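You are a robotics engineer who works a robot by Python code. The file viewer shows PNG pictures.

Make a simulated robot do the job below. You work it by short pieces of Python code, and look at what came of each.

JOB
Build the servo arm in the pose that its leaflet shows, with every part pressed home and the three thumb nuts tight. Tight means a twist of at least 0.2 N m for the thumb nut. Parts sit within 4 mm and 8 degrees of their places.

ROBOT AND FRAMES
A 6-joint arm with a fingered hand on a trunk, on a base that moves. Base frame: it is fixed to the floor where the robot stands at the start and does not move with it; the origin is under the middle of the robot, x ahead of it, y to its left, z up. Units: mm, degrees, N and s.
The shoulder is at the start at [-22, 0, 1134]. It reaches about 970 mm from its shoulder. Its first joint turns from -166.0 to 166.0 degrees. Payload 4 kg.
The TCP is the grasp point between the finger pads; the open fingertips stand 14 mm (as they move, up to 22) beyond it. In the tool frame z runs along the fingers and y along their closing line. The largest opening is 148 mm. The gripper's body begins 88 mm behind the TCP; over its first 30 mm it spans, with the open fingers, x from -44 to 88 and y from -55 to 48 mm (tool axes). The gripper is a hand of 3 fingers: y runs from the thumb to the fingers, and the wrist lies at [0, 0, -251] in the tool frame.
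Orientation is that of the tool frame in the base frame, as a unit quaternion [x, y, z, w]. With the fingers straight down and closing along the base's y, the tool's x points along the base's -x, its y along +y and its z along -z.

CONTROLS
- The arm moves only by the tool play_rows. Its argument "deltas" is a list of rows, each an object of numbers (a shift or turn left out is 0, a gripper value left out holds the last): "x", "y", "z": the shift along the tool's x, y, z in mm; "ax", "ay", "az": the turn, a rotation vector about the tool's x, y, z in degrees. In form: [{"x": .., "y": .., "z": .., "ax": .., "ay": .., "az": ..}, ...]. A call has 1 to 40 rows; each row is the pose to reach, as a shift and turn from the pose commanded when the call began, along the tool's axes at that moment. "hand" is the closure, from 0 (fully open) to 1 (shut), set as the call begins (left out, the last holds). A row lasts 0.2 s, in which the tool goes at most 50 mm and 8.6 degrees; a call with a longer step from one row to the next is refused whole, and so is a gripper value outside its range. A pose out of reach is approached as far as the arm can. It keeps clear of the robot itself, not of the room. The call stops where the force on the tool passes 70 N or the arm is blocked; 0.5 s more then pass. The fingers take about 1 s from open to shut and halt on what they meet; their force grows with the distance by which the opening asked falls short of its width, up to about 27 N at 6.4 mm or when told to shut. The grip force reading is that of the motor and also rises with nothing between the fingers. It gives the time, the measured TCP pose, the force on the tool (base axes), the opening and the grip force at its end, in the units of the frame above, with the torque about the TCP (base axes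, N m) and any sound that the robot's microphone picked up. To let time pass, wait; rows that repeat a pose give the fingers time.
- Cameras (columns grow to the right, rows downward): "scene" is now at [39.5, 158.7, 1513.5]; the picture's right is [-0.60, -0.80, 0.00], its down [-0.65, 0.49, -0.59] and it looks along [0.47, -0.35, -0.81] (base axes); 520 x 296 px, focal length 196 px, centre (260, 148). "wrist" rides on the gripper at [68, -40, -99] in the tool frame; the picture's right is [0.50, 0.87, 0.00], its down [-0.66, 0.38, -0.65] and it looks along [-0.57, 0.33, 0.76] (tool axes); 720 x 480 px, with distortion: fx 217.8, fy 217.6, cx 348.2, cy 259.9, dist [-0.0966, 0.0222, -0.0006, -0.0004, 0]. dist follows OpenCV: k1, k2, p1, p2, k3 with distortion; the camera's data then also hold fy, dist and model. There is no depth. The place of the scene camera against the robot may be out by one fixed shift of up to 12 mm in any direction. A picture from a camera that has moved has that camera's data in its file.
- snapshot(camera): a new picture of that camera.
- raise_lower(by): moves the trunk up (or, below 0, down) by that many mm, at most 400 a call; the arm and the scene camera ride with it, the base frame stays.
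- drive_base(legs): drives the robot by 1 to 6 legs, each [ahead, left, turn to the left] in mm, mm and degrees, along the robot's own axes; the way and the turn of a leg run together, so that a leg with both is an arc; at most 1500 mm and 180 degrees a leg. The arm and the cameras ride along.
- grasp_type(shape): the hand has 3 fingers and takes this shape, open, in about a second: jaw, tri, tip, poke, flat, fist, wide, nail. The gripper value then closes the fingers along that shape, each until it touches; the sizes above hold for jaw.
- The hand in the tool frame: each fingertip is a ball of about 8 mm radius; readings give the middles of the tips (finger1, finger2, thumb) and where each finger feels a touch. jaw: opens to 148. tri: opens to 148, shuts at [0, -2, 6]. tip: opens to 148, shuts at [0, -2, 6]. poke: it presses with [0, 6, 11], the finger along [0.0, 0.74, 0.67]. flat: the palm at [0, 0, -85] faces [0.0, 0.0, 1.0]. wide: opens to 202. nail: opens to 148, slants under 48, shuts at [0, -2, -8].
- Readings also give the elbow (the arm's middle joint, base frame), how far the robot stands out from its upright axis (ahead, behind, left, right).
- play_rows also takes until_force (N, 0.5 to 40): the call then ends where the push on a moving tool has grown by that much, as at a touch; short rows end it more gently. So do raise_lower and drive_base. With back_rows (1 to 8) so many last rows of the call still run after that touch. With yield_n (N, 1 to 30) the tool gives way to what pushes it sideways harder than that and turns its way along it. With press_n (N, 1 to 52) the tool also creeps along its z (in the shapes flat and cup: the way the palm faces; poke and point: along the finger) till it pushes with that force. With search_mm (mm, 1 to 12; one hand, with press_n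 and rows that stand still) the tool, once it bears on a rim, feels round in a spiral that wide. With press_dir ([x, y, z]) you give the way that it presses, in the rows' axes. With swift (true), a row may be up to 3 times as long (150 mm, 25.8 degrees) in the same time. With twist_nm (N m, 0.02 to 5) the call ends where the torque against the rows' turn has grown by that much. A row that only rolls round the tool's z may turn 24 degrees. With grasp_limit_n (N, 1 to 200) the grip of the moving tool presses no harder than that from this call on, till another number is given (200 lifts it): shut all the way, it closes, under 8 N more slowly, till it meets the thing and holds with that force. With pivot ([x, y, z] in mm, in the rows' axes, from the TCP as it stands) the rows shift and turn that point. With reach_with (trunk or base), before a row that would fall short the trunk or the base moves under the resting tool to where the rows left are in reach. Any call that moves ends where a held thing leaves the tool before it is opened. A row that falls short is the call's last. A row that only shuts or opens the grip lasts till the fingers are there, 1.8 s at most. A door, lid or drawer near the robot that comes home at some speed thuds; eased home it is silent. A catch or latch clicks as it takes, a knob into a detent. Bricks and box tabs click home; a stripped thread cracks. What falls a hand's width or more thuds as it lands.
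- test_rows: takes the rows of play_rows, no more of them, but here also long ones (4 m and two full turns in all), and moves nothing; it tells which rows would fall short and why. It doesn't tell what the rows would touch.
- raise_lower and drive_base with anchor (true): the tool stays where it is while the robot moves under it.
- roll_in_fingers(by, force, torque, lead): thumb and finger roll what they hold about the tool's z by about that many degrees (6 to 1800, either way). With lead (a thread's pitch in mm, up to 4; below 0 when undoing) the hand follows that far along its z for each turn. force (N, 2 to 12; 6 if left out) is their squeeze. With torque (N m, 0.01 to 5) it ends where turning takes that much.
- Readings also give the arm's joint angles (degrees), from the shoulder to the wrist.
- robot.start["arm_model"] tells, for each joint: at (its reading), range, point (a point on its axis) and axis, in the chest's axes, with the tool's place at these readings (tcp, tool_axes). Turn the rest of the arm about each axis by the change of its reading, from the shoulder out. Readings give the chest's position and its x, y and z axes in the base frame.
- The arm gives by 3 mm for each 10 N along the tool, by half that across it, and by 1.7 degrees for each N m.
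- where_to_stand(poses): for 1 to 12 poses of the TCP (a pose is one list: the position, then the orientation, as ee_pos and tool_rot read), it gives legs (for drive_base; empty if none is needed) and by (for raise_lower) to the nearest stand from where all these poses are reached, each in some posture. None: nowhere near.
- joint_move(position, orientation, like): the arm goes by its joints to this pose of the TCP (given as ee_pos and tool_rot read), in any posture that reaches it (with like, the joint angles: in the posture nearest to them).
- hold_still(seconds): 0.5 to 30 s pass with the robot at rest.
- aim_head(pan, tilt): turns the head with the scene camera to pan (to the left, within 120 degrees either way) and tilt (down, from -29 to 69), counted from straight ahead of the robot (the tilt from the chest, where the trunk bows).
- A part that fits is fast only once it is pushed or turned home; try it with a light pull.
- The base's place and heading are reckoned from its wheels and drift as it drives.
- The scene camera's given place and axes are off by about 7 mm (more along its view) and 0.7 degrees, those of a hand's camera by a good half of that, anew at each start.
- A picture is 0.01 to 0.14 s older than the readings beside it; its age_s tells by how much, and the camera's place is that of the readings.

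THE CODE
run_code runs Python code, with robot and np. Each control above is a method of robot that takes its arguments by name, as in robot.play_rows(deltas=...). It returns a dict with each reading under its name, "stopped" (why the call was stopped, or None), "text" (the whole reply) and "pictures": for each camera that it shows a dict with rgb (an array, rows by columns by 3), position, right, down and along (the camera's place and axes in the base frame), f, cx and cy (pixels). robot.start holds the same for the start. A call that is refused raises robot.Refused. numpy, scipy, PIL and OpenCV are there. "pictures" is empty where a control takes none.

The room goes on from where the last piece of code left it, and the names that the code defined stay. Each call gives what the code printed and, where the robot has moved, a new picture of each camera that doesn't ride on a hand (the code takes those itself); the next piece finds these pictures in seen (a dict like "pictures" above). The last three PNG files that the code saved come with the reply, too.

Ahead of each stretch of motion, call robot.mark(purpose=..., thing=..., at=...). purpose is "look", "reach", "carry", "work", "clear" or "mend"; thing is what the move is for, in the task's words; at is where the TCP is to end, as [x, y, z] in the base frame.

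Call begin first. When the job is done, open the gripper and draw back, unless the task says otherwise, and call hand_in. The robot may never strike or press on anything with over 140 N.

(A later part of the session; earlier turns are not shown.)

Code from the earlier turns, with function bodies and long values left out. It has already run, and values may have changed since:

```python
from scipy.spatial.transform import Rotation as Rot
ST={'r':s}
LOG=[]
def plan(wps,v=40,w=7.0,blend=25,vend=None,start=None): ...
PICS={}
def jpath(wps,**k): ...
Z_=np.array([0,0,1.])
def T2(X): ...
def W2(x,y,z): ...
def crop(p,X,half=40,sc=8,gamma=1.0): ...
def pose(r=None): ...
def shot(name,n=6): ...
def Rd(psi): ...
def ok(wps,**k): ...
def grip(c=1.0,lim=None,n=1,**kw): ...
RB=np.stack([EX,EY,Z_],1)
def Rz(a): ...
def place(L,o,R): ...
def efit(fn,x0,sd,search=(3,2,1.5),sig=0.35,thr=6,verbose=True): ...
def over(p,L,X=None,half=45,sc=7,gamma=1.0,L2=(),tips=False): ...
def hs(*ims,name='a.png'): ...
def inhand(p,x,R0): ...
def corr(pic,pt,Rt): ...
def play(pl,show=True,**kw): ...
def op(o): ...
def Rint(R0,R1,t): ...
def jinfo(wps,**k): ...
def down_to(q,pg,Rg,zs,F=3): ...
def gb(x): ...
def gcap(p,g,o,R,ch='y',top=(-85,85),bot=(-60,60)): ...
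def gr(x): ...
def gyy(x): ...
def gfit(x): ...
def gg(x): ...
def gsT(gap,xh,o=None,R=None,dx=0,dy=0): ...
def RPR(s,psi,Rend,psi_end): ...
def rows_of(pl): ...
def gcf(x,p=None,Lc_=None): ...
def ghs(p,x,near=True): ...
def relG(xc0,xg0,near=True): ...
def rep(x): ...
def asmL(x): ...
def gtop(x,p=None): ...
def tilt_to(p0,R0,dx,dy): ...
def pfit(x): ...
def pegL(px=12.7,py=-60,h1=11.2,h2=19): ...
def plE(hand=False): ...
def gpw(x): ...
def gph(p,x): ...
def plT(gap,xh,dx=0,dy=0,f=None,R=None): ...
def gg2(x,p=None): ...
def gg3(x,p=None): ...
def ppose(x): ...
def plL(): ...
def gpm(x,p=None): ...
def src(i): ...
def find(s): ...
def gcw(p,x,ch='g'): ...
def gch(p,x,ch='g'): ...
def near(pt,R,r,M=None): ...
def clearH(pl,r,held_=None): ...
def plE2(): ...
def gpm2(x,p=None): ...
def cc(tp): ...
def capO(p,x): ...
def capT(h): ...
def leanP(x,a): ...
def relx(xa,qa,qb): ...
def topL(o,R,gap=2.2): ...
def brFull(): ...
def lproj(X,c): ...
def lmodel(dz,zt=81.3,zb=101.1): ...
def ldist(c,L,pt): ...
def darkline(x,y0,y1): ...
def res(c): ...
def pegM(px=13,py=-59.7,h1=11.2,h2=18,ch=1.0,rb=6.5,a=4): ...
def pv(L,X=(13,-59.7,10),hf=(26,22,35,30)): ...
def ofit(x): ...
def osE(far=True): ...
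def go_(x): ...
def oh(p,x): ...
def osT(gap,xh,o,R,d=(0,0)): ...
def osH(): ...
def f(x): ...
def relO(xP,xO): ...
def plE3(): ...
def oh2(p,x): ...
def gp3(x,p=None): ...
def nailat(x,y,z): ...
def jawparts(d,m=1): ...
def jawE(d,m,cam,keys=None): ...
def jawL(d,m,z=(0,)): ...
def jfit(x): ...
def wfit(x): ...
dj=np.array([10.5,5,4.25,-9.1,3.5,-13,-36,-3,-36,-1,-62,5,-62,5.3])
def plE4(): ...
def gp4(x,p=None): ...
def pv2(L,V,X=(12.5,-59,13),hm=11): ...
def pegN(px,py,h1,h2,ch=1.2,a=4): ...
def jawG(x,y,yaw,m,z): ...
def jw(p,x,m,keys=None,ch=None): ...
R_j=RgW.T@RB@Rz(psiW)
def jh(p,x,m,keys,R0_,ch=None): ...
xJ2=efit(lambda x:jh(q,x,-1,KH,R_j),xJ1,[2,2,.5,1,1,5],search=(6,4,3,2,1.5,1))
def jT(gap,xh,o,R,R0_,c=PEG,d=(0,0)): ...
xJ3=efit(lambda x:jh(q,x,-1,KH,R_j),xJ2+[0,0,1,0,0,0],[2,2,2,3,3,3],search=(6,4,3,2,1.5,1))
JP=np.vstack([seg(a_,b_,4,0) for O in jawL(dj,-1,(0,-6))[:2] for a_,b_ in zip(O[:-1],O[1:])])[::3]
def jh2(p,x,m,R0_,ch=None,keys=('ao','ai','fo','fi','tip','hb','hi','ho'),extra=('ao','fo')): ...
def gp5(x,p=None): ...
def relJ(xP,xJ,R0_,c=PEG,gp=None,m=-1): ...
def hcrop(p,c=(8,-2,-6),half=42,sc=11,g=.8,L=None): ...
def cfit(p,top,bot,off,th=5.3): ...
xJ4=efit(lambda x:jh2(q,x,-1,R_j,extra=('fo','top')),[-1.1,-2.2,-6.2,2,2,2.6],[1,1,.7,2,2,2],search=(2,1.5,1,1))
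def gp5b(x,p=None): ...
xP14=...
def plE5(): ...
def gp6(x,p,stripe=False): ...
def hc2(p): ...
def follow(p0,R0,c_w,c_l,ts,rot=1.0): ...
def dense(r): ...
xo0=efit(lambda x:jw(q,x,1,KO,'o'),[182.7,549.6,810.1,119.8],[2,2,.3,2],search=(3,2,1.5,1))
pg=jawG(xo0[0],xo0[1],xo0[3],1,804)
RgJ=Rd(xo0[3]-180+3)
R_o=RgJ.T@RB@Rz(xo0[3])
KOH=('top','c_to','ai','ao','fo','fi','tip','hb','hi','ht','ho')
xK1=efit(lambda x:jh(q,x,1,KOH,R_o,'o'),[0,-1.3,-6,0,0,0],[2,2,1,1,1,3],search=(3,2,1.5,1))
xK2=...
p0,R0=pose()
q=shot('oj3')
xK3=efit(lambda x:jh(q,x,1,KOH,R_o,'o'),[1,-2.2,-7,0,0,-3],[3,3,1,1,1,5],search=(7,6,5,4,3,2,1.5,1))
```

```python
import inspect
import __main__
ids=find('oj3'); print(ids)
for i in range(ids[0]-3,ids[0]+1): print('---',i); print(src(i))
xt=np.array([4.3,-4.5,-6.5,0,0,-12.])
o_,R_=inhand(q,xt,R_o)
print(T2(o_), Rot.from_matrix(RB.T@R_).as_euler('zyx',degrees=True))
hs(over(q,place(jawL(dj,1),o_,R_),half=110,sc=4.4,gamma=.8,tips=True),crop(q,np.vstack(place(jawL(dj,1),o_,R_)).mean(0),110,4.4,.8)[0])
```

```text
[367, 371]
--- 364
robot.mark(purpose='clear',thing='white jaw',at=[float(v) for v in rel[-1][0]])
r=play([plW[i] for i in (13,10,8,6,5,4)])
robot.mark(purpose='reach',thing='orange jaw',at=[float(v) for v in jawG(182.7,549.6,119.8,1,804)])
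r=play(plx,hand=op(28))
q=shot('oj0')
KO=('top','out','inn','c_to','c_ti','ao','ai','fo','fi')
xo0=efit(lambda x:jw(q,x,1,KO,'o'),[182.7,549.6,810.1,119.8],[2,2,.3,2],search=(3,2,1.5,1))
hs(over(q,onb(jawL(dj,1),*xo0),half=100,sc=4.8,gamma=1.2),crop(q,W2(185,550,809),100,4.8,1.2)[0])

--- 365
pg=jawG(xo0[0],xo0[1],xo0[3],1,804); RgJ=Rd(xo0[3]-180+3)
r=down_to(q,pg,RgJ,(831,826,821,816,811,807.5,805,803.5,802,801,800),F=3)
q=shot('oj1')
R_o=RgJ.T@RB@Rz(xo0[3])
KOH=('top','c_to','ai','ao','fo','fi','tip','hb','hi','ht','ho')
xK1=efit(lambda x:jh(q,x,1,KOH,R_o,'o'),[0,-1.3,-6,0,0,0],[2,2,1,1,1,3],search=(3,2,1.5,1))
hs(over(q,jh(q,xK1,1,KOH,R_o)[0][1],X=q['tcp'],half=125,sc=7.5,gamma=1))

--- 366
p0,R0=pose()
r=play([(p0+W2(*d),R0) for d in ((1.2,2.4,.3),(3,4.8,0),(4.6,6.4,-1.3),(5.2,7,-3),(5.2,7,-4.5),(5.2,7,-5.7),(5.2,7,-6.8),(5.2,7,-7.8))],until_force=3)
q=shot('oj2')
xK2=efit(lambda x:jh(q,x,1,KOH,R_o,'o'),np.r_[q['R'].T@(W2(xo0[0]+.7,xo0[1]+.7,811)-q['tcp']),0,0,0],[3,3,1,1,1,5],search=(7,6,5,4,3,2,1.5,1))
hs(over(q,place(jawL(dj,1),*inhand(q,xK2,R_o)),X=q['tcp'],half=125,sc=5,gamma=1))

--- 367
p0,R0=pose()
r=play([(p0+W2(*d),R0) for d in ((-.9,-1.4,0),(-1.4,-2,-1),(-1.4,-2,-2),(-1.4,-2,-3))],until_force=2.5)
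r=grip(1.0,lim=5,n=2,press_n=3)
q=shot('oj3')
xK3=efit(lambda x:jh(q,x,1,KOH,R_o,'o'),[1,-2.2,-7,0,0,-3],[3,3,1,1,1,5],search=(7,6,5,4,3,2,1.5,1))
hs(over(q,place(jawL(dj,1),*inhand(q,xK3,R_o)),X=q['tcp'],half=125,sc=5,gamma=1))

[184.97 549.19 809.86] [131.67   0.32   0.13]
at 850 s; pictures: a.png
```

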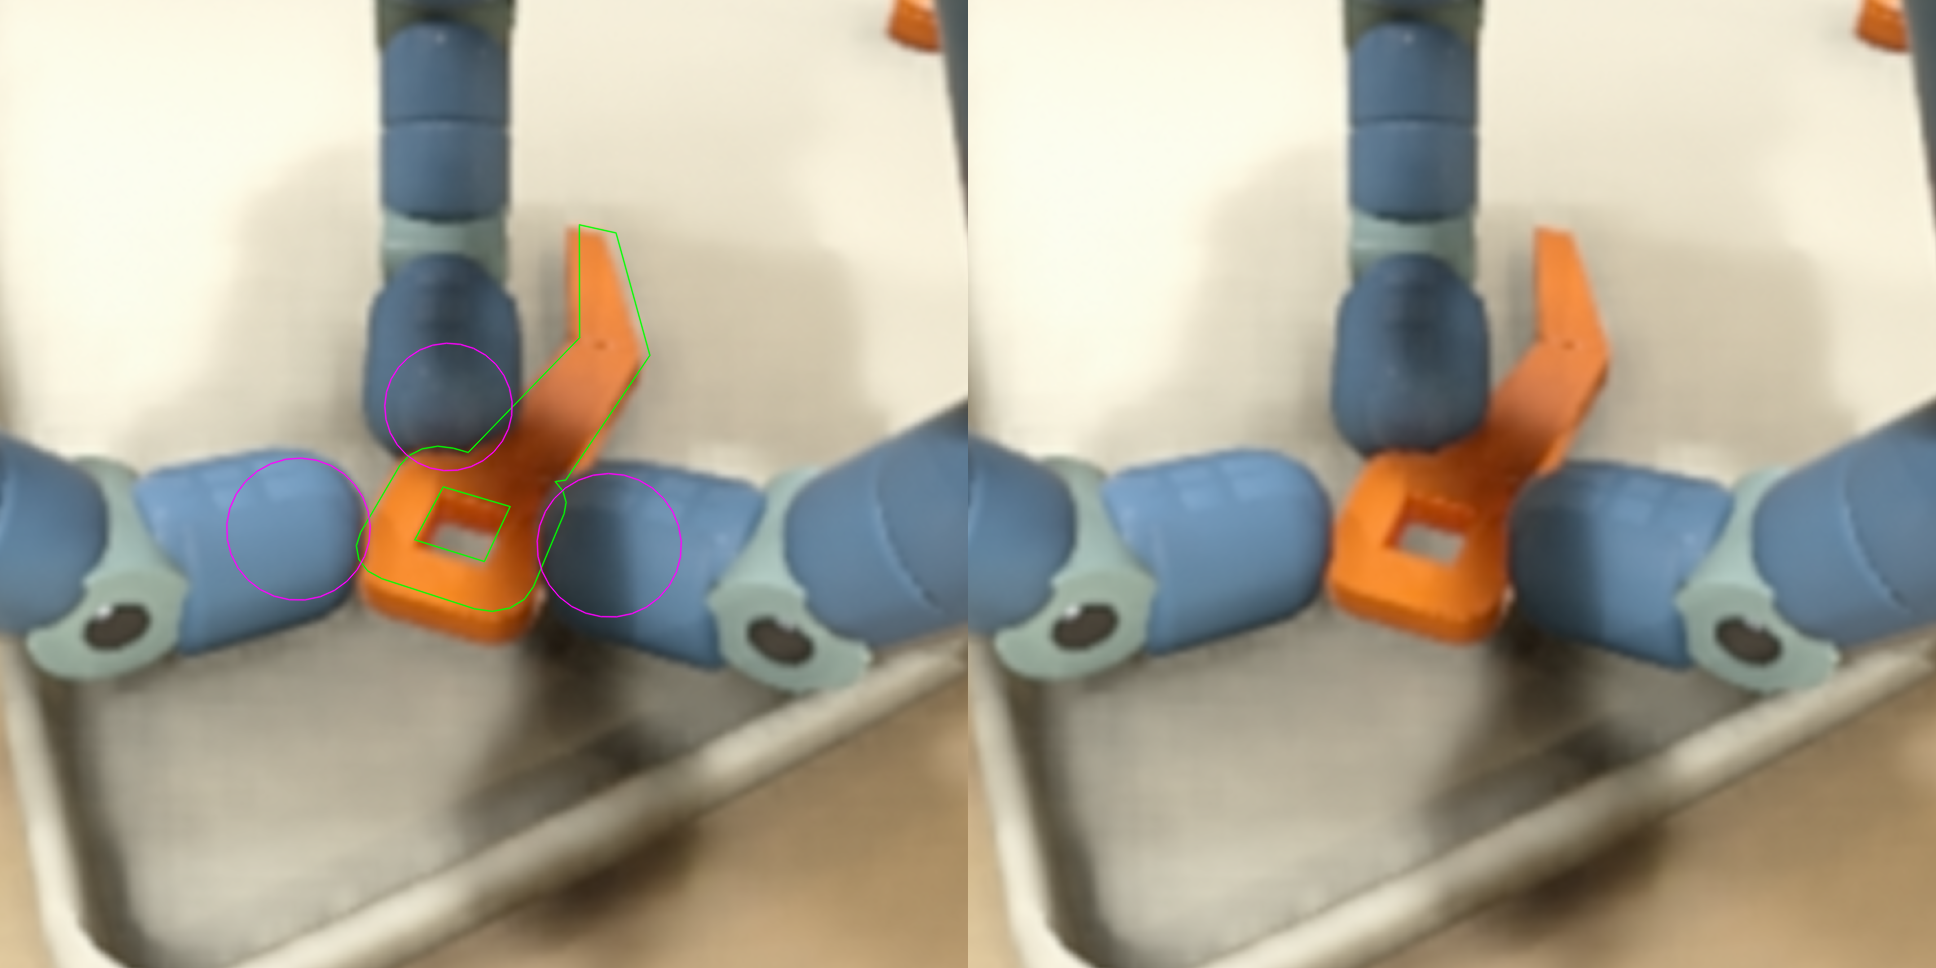

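```python
xK3=efit(lambda x:jh(q,x,1,('top','c_to','ai','ao','fo','fi','tip','hb','hi','ht','ho'),R_o,'o'),[4.3,-4.5,-6.5,0,0,-10],[2,2,.5,1,1,3],search=(3,2,1.5,1))
o_,R_=inhand(q,xK3,R_o)
print(T2(o_), Rot.from_matrix(RB.T@R_).as_euler('zyx',degrees=True))
print(ST['r']['text'])
for t in q['tips']:
    w=q['tcp']+q['R']@t; print('tip in jaw frame',R_.T@(w-o_))
hs(over(q,place(jawL(dj,1),o_,R_),half=110,sc=4.4,gamma=.8,tips=True))
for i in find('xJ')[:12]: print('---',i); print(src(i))
```

```text
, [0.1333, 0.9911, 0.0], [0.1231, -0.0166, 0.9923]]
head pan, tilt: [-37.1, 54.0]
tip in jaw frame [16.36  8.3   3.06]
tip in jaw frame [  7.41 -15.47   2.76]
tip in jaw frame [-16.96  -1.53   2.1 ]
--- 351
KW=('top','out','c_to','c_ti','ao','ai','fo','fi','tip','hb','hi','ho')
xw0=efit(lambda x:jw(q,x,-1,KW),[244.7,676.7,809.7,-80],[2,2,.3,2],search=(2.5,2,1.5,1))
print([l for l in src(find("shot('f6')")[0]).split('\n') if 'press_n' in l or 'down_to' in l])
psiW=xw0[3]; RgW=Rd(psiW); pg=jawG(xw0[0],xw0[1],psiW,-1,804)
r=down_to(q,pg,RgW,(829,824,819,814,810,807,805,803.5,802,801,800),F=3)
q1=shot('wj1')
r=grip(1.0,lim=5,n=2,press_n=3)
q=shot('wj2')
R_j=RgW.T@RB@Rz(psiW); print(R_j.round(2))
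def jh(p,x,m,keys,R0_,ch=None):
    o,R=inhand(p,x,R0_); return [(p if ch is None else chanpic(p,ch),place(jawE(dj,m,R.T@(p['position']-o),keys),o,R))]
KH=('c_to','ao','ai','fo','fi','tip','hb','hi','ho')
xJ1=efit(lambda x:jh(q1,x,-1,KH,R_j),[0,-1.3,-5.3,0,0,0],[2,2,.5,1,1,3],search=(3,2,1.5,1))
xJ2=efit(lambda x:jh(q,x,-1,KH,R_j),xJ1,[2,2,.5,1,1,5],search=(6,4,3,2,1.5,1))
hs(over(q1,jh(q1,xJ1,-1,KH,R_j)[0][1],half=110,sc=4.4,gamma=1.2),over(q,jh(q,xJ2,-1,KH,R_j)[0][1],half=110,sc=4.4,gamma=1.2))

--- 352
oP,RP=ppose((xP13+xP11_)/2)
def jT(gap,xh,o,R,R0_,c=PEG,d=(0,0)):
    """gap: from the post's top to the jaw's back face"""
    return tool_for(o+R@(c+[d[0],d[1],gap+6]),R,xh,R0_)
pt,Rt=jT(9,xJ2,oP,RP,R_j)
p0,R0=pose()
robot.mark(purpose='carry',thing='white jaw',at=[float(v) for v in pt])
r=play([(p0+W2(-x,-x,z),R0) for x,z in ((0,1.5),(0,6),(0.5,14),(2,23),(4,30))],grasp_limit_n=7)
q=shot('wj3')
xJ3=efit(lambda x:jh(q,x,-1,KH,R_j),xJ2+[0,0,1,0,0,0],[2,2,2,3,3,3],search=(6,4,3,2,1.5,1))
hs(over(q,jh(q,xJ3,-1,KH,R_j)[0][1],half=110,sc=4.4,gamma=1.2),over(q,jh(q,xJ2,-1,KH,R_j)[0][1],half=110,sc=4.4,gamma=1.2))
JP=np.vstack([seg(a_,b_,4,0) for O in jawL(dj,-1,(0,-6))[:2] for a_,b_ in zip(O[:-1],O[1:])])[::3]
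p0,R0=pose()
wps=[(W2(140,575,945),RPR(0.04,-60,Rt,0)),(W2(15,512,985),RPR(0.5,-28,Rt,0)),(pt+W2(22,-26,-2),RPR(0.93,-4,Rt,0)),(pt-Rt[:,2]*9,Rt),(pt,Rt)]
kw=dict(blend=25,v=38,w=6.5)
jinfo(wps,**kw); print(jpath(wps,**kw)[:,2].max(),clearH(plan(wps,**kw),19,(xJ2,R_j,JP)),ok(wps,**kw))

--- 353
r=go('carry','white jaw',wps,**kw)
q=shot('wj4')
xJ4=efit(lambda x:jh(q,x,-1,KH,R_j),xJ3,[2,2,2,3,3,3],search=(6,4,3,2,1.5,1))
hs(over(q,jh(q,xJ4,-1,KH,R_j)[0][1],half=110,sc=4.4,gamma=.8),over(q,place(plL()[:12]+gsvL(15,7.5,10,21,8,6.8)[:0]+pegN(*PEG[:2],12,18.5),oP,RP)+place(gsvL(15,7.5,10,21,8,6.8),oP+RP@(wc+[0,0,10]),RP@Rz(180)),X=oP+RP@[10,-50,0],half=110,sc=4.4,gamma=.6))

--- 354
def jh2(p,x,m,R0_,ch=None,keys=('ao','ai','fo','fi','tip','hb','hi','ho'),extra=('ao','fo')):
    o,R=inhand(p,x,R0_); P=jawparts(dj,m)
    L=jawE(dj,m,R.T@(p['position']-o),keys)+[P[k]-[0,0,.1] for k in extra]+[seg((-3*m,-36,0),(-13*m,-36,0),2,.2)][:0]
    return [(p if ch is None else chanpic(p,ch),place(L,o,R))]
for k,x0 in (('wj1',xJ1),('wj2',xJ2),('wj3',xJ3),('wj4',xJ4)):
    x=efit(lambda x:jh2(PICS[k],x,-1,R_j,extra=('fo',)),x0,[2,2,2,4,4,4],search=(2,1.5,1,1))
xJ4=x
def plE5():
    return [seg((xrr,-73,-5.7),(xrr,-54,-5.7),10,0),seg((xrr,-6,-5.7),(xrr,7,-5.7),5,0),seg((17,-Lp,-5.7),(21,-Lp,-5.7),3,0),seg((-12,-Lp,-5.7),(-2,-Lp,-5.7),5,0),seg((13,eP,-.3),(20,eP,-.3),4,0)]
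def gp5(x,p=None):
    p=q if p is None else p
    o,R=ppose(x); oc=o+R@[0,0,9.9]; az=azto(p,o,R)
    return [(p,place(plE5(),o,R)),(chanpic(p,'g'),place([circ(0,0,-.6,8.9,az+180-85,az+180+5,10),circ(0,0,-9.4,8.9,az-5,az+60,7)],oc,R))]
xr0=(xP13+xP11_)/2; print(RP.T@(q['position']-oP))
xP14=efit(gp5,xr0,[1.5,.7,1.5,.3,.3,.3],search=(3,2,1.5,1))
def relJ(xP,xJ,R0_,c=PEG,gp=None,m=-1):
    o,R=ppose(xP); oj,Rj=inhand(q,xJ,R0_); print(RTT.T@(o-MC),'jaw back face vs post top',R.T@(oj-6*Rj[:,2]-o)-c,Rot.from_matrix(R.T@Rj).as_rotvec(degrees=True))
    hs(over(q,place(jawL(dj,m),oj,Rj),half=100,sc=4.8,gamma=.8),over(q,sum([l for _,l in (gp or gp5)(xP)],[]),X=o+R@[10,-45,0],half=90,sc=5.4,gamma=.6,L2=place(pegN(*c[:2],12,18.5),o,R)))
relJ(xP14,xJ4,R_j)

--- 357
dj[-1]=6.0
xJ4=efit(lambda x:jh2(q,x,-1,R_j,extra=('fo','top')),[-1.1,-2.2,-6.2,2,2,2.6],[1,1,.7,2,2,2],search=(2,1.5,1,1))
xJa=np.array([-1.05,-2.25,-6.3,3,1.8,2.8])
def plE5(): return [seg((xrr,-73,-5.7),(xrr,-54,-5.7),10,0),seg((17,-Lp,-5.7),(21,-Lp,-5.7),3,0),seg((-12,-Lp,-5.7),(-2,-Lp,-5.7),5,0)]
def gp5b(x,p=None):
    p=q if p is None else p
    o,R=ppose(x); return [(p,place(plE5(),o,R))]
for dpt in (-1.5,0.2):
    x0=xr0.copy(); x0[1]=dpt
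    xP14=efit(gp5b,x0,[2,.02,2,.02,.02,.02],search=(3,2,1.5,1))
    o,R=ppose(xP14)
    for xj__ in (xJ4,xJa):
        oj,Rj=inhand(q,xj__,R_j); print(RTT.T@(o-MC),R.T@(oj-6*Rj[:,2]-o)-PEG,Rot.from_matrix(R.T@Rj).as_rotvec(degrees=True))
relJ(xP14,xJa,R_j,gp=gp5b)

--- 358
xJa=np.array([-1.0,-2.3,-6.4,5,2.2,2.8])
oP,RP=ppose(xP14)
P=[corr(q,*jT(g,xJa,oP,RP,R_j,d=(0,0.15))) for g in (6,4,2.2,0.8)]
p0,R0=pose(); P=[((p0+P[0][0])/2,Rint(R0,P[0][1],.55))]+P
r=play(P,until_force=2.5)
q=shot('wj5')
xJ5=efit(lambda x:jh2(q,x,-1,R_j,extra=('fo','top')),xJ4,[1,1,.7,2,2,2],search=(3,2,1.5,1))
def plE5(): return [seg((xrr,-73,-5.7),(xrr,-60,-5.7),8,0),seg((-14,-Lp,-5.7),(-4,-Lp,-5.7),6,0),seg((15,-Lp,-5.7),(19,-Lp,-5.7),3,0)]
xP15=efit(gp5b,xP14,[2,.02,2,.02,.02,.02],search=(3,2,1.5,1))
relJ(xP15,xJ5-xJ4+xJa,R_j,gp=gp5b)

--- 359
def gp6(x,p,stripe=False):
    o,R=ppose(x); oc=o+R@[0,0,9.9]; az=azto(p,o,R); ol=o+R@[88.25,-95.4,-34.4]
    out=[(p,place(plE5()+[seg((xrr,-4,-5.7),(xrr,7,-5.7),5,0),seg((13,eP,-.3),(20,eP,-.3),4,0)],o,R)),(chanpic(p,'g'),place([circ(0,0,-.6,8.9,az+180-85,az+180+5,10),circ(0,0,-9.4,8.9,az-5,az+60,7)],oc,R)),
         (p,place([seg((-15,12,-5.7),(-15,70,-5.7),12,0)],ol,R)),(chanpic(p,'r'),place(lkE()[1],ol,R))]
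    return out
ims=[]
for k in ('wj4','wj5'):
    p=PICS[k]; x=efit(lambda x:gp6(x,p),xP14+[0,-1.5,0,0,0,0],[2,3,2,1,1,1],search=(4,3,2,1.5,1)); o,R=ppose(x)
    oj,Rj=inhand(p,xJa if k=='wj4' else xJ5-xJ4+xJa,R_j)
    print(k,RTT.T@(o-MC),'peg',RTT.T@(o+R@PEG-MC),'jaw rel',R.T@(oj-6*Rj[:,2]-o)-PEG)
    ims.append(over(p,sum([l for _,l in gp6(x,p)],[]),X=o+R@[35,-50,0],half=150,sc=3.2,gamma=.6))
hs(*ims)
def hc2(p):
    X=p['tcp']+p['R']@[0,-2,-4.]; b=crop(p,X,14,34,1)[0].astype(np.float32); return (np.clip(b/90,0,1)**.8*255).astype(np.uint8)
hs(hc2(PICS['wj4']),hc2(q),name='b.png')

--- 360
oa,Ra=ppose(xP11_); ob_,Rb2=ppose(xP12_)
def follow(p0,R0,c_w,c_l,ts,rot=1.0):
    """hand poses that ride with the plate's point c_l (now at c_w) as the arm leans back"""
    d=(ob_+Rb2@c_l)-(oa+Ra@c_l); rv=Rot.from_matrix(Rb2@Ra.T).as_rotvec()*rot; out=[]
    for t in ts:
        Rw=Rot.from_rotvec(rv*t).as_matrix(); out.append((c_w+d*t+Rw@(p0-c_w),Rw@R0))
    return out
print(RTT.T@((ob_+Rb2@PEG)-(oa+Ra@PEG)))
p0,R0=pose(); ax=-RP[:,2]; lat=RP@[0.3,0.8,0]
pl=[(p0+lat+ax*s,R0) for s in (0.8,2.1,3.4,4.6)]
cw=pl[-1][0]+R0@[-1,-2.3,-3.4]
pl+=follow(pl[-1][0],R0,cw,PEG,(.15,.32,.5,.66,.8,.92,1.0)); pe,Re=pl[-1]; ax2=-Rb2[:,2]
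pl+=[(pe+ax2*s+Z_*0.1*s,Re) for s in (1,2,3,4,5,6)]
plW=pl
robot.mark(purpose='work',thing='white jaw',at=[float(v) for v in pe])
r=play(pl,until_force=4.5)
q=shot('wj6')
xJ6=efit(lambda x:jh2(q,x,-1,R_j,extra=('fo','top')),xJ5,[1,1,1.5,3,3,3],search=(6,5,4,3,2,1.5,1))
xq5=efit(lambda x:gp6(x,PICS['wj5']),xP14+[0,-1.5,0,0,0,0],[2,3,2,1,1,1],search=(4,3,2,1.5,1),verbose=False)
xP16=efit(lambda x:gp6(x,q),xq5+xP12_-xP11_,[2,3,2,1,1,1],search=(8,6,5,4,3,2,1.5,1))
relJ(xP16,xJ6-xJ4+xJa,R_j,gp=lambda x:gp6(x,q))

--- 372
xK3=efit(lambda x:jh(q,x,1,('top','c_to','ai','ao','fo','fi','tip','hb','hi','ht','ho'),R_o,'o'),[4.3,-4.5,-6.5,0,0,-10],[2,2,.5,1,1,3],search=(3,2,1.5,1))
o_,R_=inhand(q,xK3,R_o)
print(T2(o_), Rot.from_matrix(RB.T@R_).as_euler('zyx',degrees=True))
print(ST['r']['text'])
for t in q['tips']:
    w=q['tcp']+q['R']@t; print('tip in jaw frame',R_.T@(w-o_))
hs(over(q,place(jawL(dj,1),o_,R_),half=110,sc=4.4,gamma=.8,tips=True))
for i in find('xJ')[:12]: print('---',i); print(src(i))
at 850 s; pictures: a.png
```

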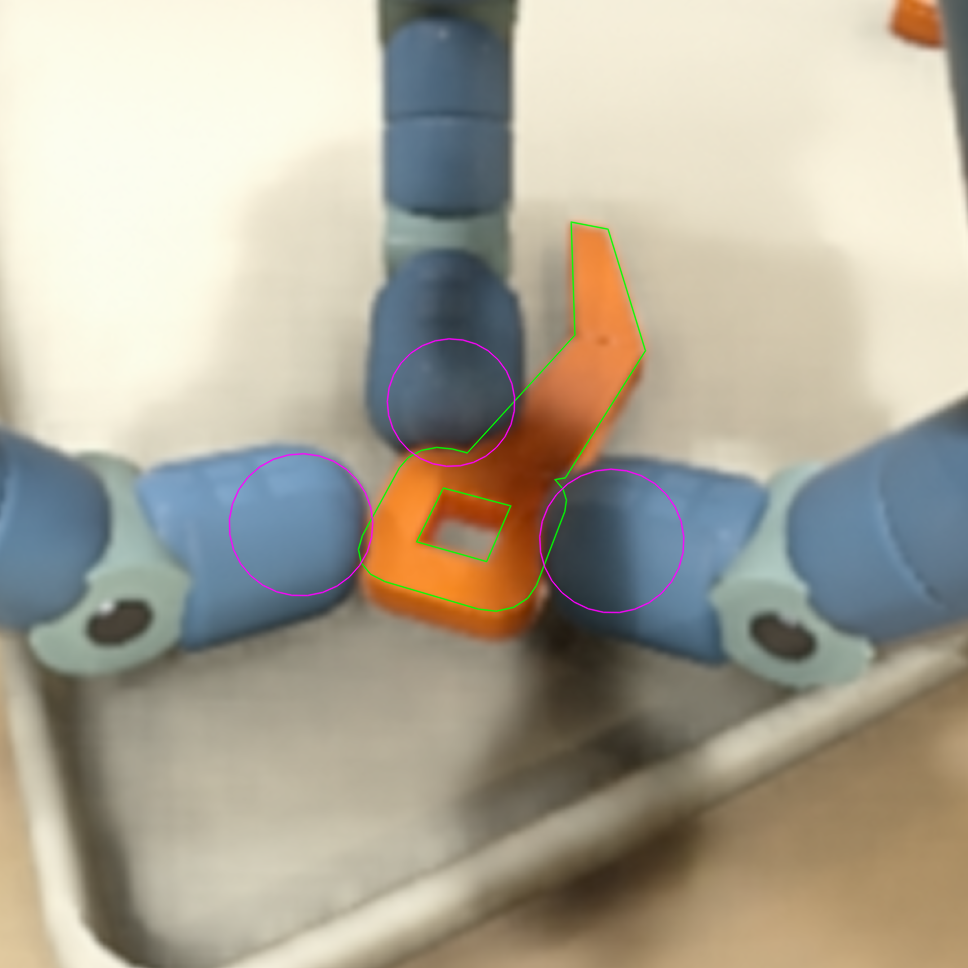

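```python
print(xK3); print(T2(o_), Rot.from_matrix(RB.T@R_).as_euler('zyx',degrees=True))
print([l for l in ST['r']['text'].split('\n') if 'finger' in l or 'touch' in l or 'grip' in l])
for k,x in (('wj2',xJ2),('wj3',xJ3),('wj4',xJ4)):
    p=PICS[k]; o,R=inhand(p,x,R_j); print(k,x,p['tips'].tolist())
    for t in p['tips']:
        w=p['tcp']+p['R']@t; print('  tip in jaw frame',R.T@(w-o))
print(type(LOG),len(LOG), LOG[-1].keys() if hasattr(LOG[-1],'keys') else LOG[-1])
hs(over(PICS['wj2'],place(jawL(dj,-1),*inhand(PICS['wj2'],xJ2,R_j)),half=110,sc=4.4,gamma=1.2,tips=True),over(PICS['wj4'],place(jawL(dj,-1),*inhand(PICS['wj4'],xJ4,R_j)),half=110,sc=4.4,gamma=.8,tips=True))
```

```text
[  4.66  -4.53  -5.98   0.72  -0.25 -13.44]
[184.68 548.98 809.34] [133.11  -0.33  -0.27]
['grip_force: 3.7', 'fingertips: [[15.8, 10.1, -8.8], [-9.2, 5.6, -8.7], [0.1, -20.9, -8.3]]', 'touch: [[14.1, 3.6, -3.2], [-6.8, 1.3, -3.8], [1.7, -14.7, -5.1]]']
wj2 [-0.4  -1.82 -8.03 -0.22  0.75  0.66] [[15.8, 9.7, -9.1], [-17.3, 8.9, -9.2], [0.2, -19.4, -9.1]]
  tip in jaw frame [-11.33 -16.35   0.82]
  tip in jaw frame [-10.91  16.75   1.35]
  tip in jaw frame [17.58 -0.42  1.14]
wj3 [-0.32 -1.96 -7.43  1.39 -0.61 -0.03] [[15.7, 8.0, -8.4], [-16.1, 9.2, -9.5], [0.2, -19.4, -9.1]]
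  tip in jaw frame [ -9.94 -16.01   1.38]
  tip in jaw frame [-11.1   15.8    2.17]
  tip in jaw frame [17.48 -0.52  1.25]
wj4 [-0.92 -2.42 -6.66  8.29  2.81  2.72] [[14.8, 9.5, -8.8], [-16.6, 8.3, -7.8], [-0.2, -18.0, -9.3]]
  tip in jaw frame [-10.78 -16.39   3.  ]
  tip in jaw frame [-11.11  15.05   3.48]
  tip in jaw frame [15.82 -0.05  0.35]
<class 'list'> 385 dict_keys(['stopped', 'text', 'time_s', 'ee_pos', 'tool_rot', 'wrist_force', 'mean force', 'torque', 'opening', 'grip_force', 'shape', 'fingertips', 'touch', 'joint angles', 'elbow', "joints allow a turn about the tool's z of", 'trunk travel left (down, up)', 'robot x, y, heading', 'stands out', 'chest position', 'chest axes', 'head pan, tilt'])
at 850 s; pictures: a.png
```

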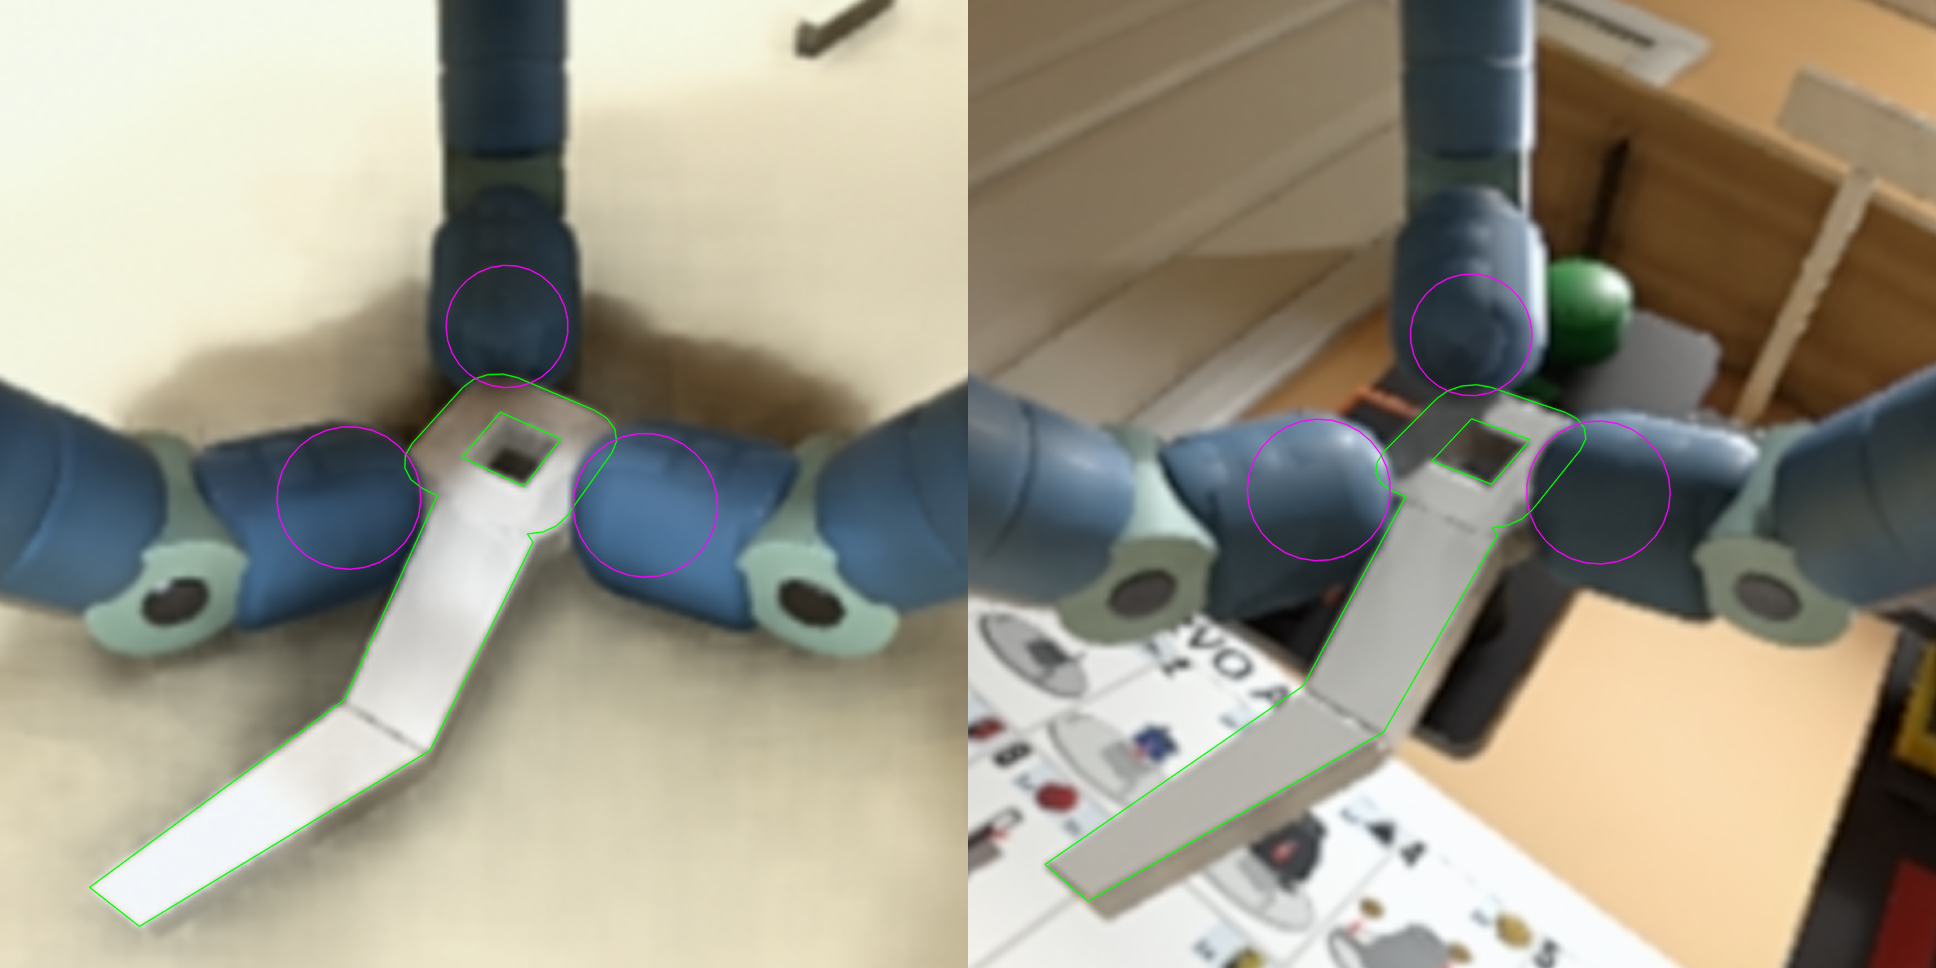

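```python
p0,R0=pose(); d=W2(8,10.5,0)
tgt=T2(o_)+[8,10.5,0]
robot.mark(purpose='mend',thing='orange jaw',at=[float(v) for v in jawG(tgt[0],tgt[1],133,1,804)])
r=play([(p0+d*s+Z_*z,R0) for s,z in ((.15,.6),(.5,.9),(.85,.9),(1,.7))])
q=shot('oj4')
xK4=efit(lambda x:jh(q,x,1,KOH,R_o,'o'),xK3,[2,2,.5,1,1,3],search=(3,2,1.5,1))
o_,R_=inhand(q,xK4,R_o); yw=Rot.from_matrix(RB.T@R_).as_euler('zyx',degrees=True)[0]
print(T2(o_),yw)
xo1=efit(lambda x:jw(q,x,1,KOH,'o'),[*T2(o_)[:2],809.8,yw],[2,2,.3,2],search=(2,1.5,1))
hs(over(q,place(jawL(dj,1),o_,R_),half=110,sc=4.4,gamma=.8,tips=True))
```

```text
t 851.1 bench [193.11 566.11 804.15] off [-0.96 -0.74  1.05] [-0.12  0.13 -0.13] F [-0.91 -0.73  3.3 ] T [ 0.01 -0.02 -0.03] open 19.8 gf 4.0
    fingertips: [[15.8, 10.1, -8.8], [-9.2, 5.6, -8.7], [0.1, -20.9, -8.3]]
    touch: [[14.1, 2.4, -1.9], [-7.2, -0.3, -2.9], [3.3, -15.5, -3.7]]
    joint angles: [-14.1, 36.0, 0.0, 123.5, -6.4, 13.5, -12.5]
fit [  4.7   -4.77  -5.47   1.15  -0.48 -13.5 ] +- [0.21 0.13 0.36 0.73 0.26 0.13] n 55 / 70 rms px 0.15
[192.03 559.38 809.22] 133.05739522291807
fit [191.92 559.16 809.62 133.05] +- [0.09 0.12 0.18 0.12] n 55 / 70 rms px 0.16
at 851 s; pictures: scene, a.png
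```

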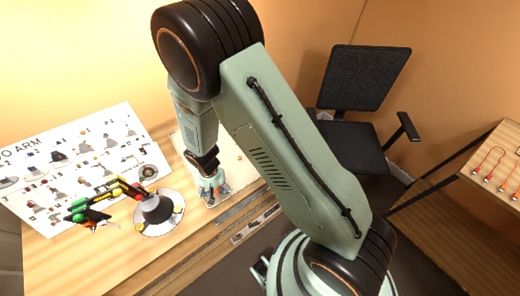

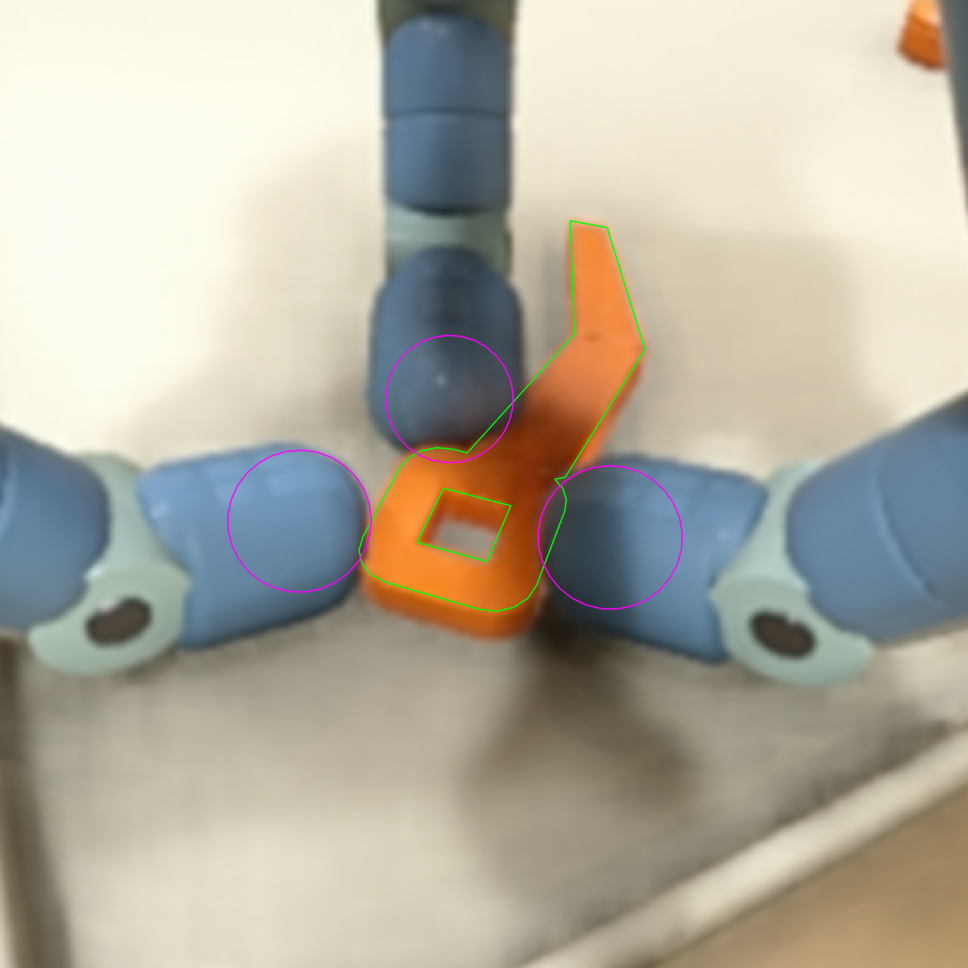

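```python
print(PICS['wj1']['tips'].tolist(),PICS['oj2']['tips'].tolist(),T2(PICS['wj1']['tcp']),T2(PICS['oj2']['tcp']))
pg=jawG(xo1[0],xo1[1],xo1[3],1,806); RgJ=Rd(xo1[3]-180)
pc,Rc=corr(q,pg,RgJ); p0,R0=pose()
pc[:2]=(pg+(PICS['oj1']['cmd'][0]-PICS['oj1']['tcp'])*0+ (PICS['oj0']['cmd'][0]-PICS['oj0']['tcp']))[:2]*.5+pc[:2]*.5
print(T2(p0),T2(pc),T2(pg),T2(PICS['oj0']['cmd'][0]-PICS['oj0']['tcp']),T2(q['cmd'][0]-q['tcp']))
pc[2]=p0[2]+2.5
r=play([(p0+(pc-p0)*s+Z_*z,Rint(R0,Rc,s)) for s,z in ((.02,0),(.08,.5),(.4,1),(.8,.4),(1,0))],hand=op(27))
q=shot('oj5')
xo2=efit(lambda x:jw(q,x,1,KOH,'o'),xo1,[2,2,.3,2],search=(4,3,2,1.5,1))
R_o=RgJ.T@RB@Rz(xo1[3])
xK5=efit(lambda x:jh(q,x,1,KOH,R_o,'o'),np.r_[q['R'].T@(W2(*xo2[:3])-q['tcp']),0,0,0],[2,2,.5,1,1,3],search=(3,2,1.5,1))
hs(over(q,place(jawL(dj,1),*inhand(q,xK5,R_o)),half=110,sc=4.4,gamma=.8,tips=True))
```

```text
[[22.2, 11.8, -7.9], [-22.2, 12.8, -8.0], [0.7, -25.4, -8.1]] [[19.4, 10.6, -8.6], [-18.5, 10.8, -9.0], [-0.3, -21.6, -8.4]] [243.88 677.78 803.62] [187.64 557.81 804.43]
[194.07 566.86 803.11] [191.31 560.92 805.35] [191.01 560.13 806.  ] [-0.07  0.66  0.25] [ 0.68  0.92 -0.65]
t 852.3 bench [190.68 560.32 806.78] off [-0.63 -0.59  1.18] [ 0.01 -0.18 -0.15] F [ 0.03 -0.2   0.  ] T [ 0.02 -0.03 -0.01] open 26.6 gf 0.1
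    fingertips: [[18.2, 11.0, -8.8], [-17.8, 10.9, -7.7], [-0.1, -21.6, -7.9]]
    joint angles: [-15.0, 35.4, 0.0, 124.4, -9.4, 13.4, -19.2]
fit [192.44 558.54 809.67 135.8 ] +- [0.08 0.14 0.18 0.12] n 63 / 70 rms px 0.16
fit [-0.13 -2.3  -2.79 -0.03  0.24 -2.74] +- [0.22 0.15 0.35 0.8  0.25 0.13] n 63 / 70 rms px 0.16
at 852 s; pictures: scene, a.png
```

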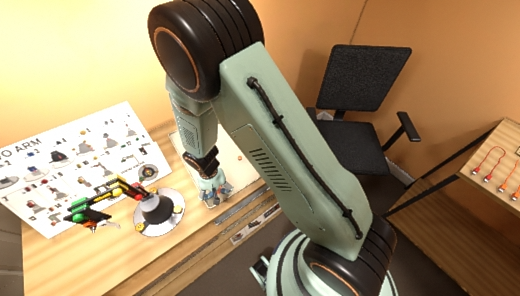

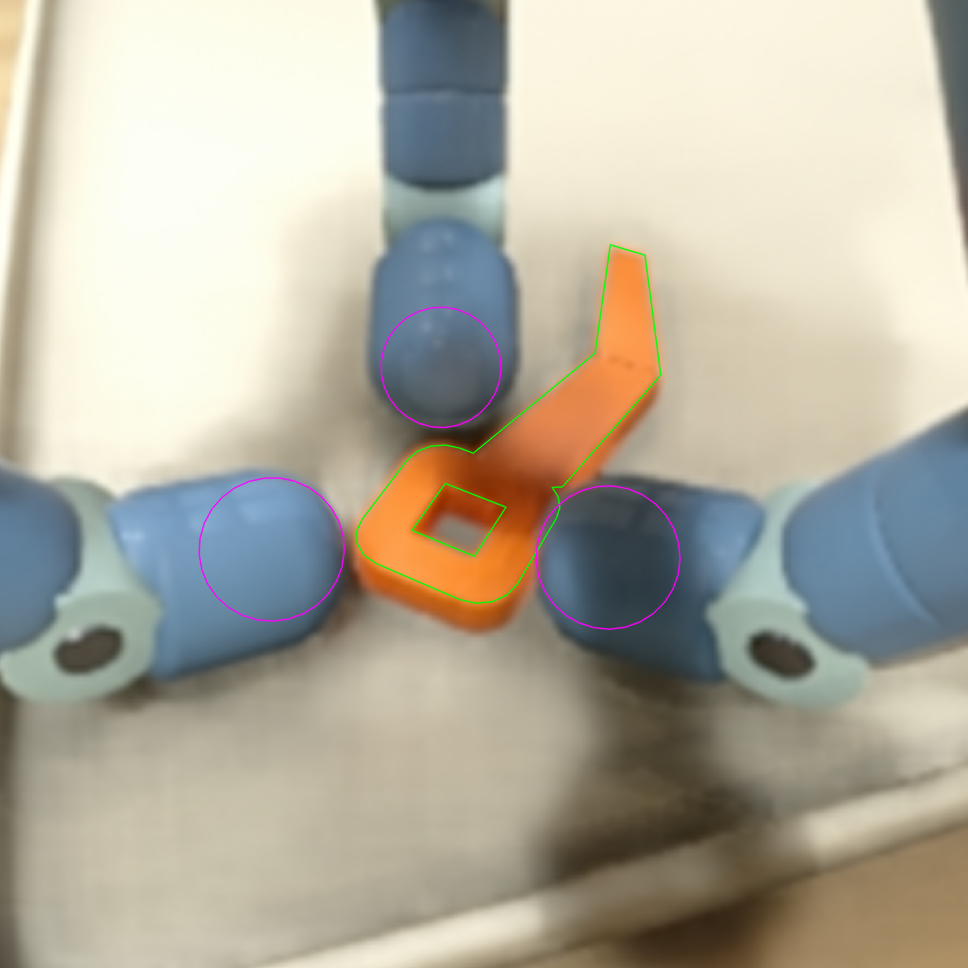

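```python
p0,R0=pose(); R1=Rz(2.7)@R0 if False else (RB@Rz(2.7)@RB.T)@R0; d=R0@[0,-.6,0]
robot.mark(purpose='reach',thing='orange jaw',at=[float(v) for v in jawG(xo2[0],xo2[1],xo2[3],1,804)])
r=play([(p0+d*s-Z_*z,Rint(R0,R1,s)) for s,z in ((.6,1),(1,2.2),(1,3.3),(1,4.3),(1,5.3))],until_force=3)
r=grip(1.0,lim=5,n=2,press_n=3)
q=shot('oj6')
xK6=efit(lambda x:jh(q,x,1,KOH,R_o,'o'),[-.1,-1.8,-7,0,0,0],[2,2,1.5,2,2,3],search=(4,3,2,1.5,1))
o_,R_=inhand(q,xK6,R_o)
for t in q['tips']:
    w=q['tcp']+q['R']@t; print('tip in jaw frame',R_.T@(w-o_))
hs(over(q,place(jawL(dj,1),o_,R_),half=110,sc=4.4,gamma=.8,tips=True))
```

```text
t 853.8 bench [191.46 559.7  804.27] off [-0.41 -0.28  0.97] [-0.   -0.18  0.05] F [-0.27 -0.24  2.2 ] T [-0.01 -0.    0.05] open 26.9 gf 0.1
    fingertips: [[17.8, 11.2, -7.8], [-19.5, 10.1, -7.9], [-0.1, -21.6, -7.9]]
    touch: [[15.6, 8.6, -0.8], [-14.5, 11.0, 0.2], -]
    joint angles: [-14.9, 35.7, 0.0, 124.5, -9.6, 13.0, -21.9]
    stopped in row 5: the force on the tool changed by as much as was asked; the commanded pose now lies on the row's line, as far along as the tool got
t 854.8 bench [191.67 559.46 803.68] off [-0.73 -0.73  0.98] [-0.01 -0.15 -0.09] F [0.39 0.86 2.6 ] T [-0.    0.01 -0.02] open 22.3 gf 5.4
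    mean force: [0.61, 0.21, 1.58]
    fingertips: [[16.1, 9.2, -8.8], [-16.5, 9.1, -9.2], [0.4, -17.4, -8.4]]
    touch: [[9.7, 9.0, -5.1], [-10.8, 8.3, -6.0], [0.7, -12.8, -5.4]]
    joint angles: [-14.9, 35.8, 0.0, 124.5, -9.7, 13.0, -21.8]
fit [-1.32 -1.21 -6.27 -0.16  0.37  0.84] +- [0.32 0.2  0.49 1.16 0.32 0.15] n 62 / 70 rms px 0.15
tip in jaw frame [10.16 17.59  2.39]
tip in jaw frame [ 10.54 -15.01   3.  ]
tip in jaw frame [-16.21   1.5    2.17]
at 855 s; pictures: scene, a.png
```

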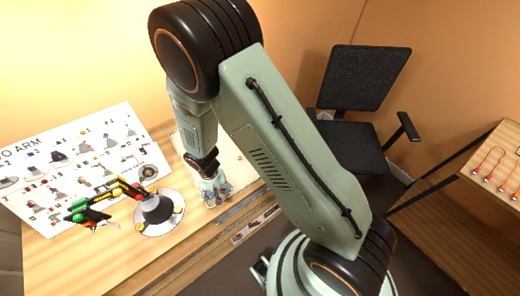

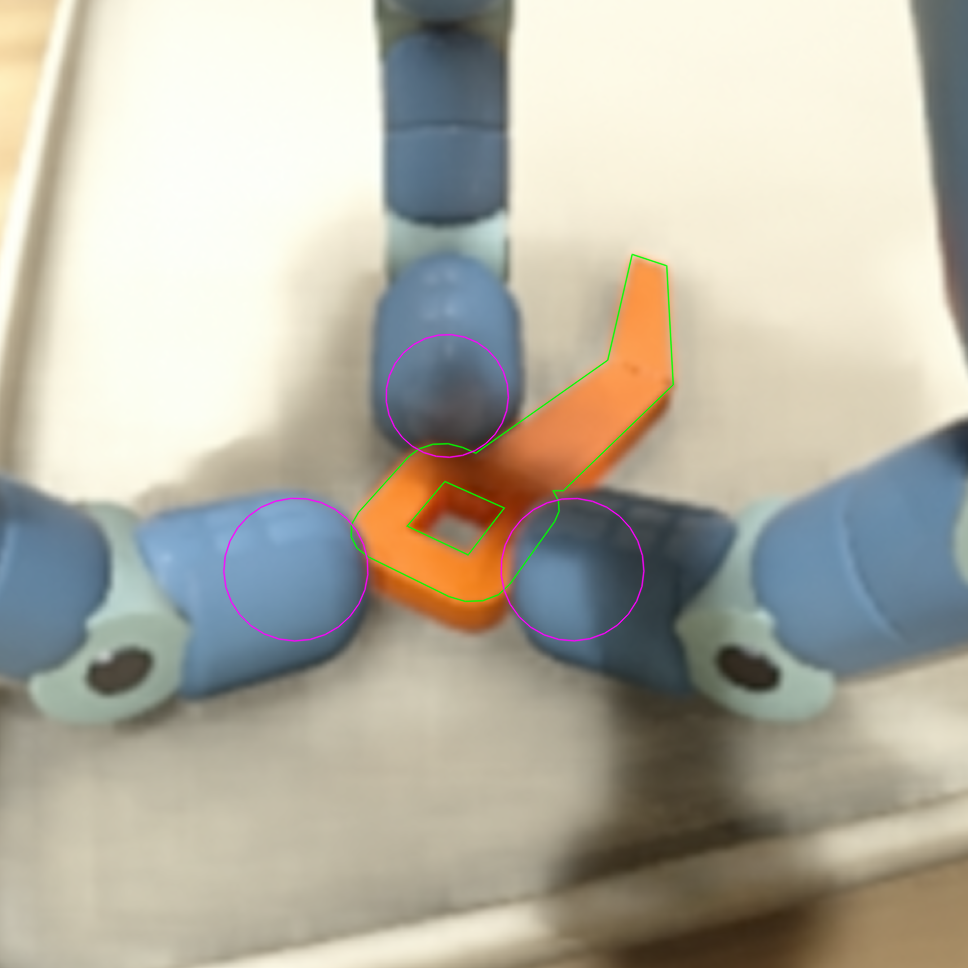

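```python
for L in LOG[-22:]:
    print(L['time_s'],T2(np.array(L['ee_pos'])).round(1),L.get('opening'),L.get('grip_force'),L.get('touch'))
for k in ('wj2','wj3','wj4'):
    x=efit(lambda x:jh2(PICS[k],x,-1,R_j,extra=('fo','top')),xJ3,[2,2,2,4,4,4],search=(3,2,1.5,1))
SH=np.array([-12.3,-58.6,17.5])
oP,RP=ppose(xP14)
pt,Rt=jT(15,xK6,oP,RP,R_o,c=SH)
JPo=JP*[-1,1,1]
print(T2(pt),(RB.T@Rt).round(2))
psi0=xo2[3]-180
wps=[(W2(150,575,935),RPR(0.04,psi0+10,Rt,180)),(W2(15,505,990),RPR(0.5,70,Rt,180)),(pt+W2(22,-30,0),RPR(0.93,165,Rt,180)),(pt-Rt[:,2]*9,Rt),(pt,Rt)]
kw=dict(blend=25,v=38,w=7.5)
jinfo(wps,**kw); print(jpath(wps,**kw)[:,2].max(),clearH(plan(wps,**kw),19,(xK6,R_o,JPo)),ok(wps,**kw))
```

```text
805.4 [-133.3  576.7  992.1] 19.8 15.3 [[7.4, -0.1, 4.9], [-6.2, -0.2, 5.5], [-0.3, -14.1, 4.9]]
808.7 [-150.   550.3  998.6] 29.7 0.1 None
812.7 [-143.7  576.1 1007. ] 29.6 0.0 [None, None, [5.0, -25.1, 15.7]]
814.7 [-128.4  522.3  989.1] 29.6 0.2 None
815.6 [-128.2  522.2  989.1] 142.5 0.0 None
820.1 [244.9 678.3 834.7] 33.9 0.0 None
822.7 [244.1 677.7 804.1] 34.5 0.1 [[18.4, 9.8, -0.1], None, None]
824.0 [244.6 678.3 802.1] 23.1 5.1 [[9.8, 8.2, -5.7], [-10.7, 7.9, -7.4], [-0.4, -12.9, -7.0]]
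825.5 [240.5 673.9 833.1] 22.0 7.3 [[9.0, 7.7, -4.0], [-10.9, 7.8, -5.0], [-0.1, -12.6, -7.1]]
830.7 [-99.2 556.8 989.6] 21.6 6.9 [[10.3, 7.5, -2.0], [-11.8, 7.3, -1.7], [0.1, -12.7, -4.9]]
832.0 [-100.9  564.5  984.7] 21.8 7.1 [[9.8, 8.4, -2.1], [-11.1, 6.1, -2.1], [0.9, -13.0, -5.7]]
836.0 [-100.2  577.7  992.1] 22.7 7.5 [[10.1, 8.0, -3.1], [-11.3, 7.2, -1.9], [-1.4, -13.5, -4.0]]
837.4 [-99.4 569.9 986.6] 22.3 7.6 [[10.3, 7.7, -2.1], [-10.5, 7.4, -2.7], [0.1, -13.4, -4.9]]
843.2 [183.1 550.6 835.9] 27.6 0.1 None
845.3 [182.9 551.3 808.6] 27.8 0.0 [None, None, [2.1, -44.3, -6.1]]
847.3 [187.6 558.4 803.9] 27.9 0.0 [[15.7, 6.7, -5.3], None, [1.3, -16.0, -5.1]]
848.4 [186.6 556.6 805. ] 28.0 0.1 [[15.8, 3.8, -5.6], None, [1.1, -14.9, -4.7]]
850.0 [185.9 555.6 802.9] 19.8 3.7 [[14.1, 3.6, -3.2], [-6.8, 1.3, -3.8], [1.7, -14.7, -5.1]]
851.1 [193.7 566.9 804.3] 19.8 4.0 [[14.1, 2.4, -1.9], [-7.2, -0.3, -2.9], [3.3, -15.5, -3.7]]
852.3 [191.4 560.7 807.2] 26.6 0.1 None
853.8 [192.1 560.4 804.4] 26.9 0.1 [[15.6, 8.6, -0.8], [-14.5, 11.0, 0.2], None]
854.8 [192.2 560.4 803.9] 22.3 5.4 [[9.7, 9.0, -5.1], [-10.8, 8.3, -6.0], [0.7, -12.8, -5.4]]
fit [-0.42 -1.83 -8.17 -2.01  0.3   0.82] +- [0.09 0.1  0.15 0.77 0.45 0.27] n 59 / 71 rms px 0.18
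fit [-0.34 -1.93 -7.61 -0.75 -1.99  0.46] +- [0.07 0.09 0.14 0.82 0.57 0.3 ] n 62 / 71 rms px 0.21
fit [  2.08  -3.55 -10.61  -2.59   3.08   1.08] +- [0.27 0.2  0.45 1.12 1.02 0.43] n 37 / 71 rms px 0.29
[-122.76  553.65  986.89] [[-0.09  0.99  0.12]
 [-0.03 -0.12  0.99]
 [ 1.    0.08  0.04]]
rows 36 minJ5 14.0 steps [4. 5. 3. 8. 5. 8.] J6 -111.0 -9.0 end [ -72.   56.  108. -104.   96. -111.    0.]
136.98472428923094 [64 70 83 99 88 76 64 59 51 46 44 42 41 37 39 45 50 59 59 53 49 47 47 47 44 43 41 38 37 37 36 35 30 22 16 10] True
at 855 s; pictures: scene
```

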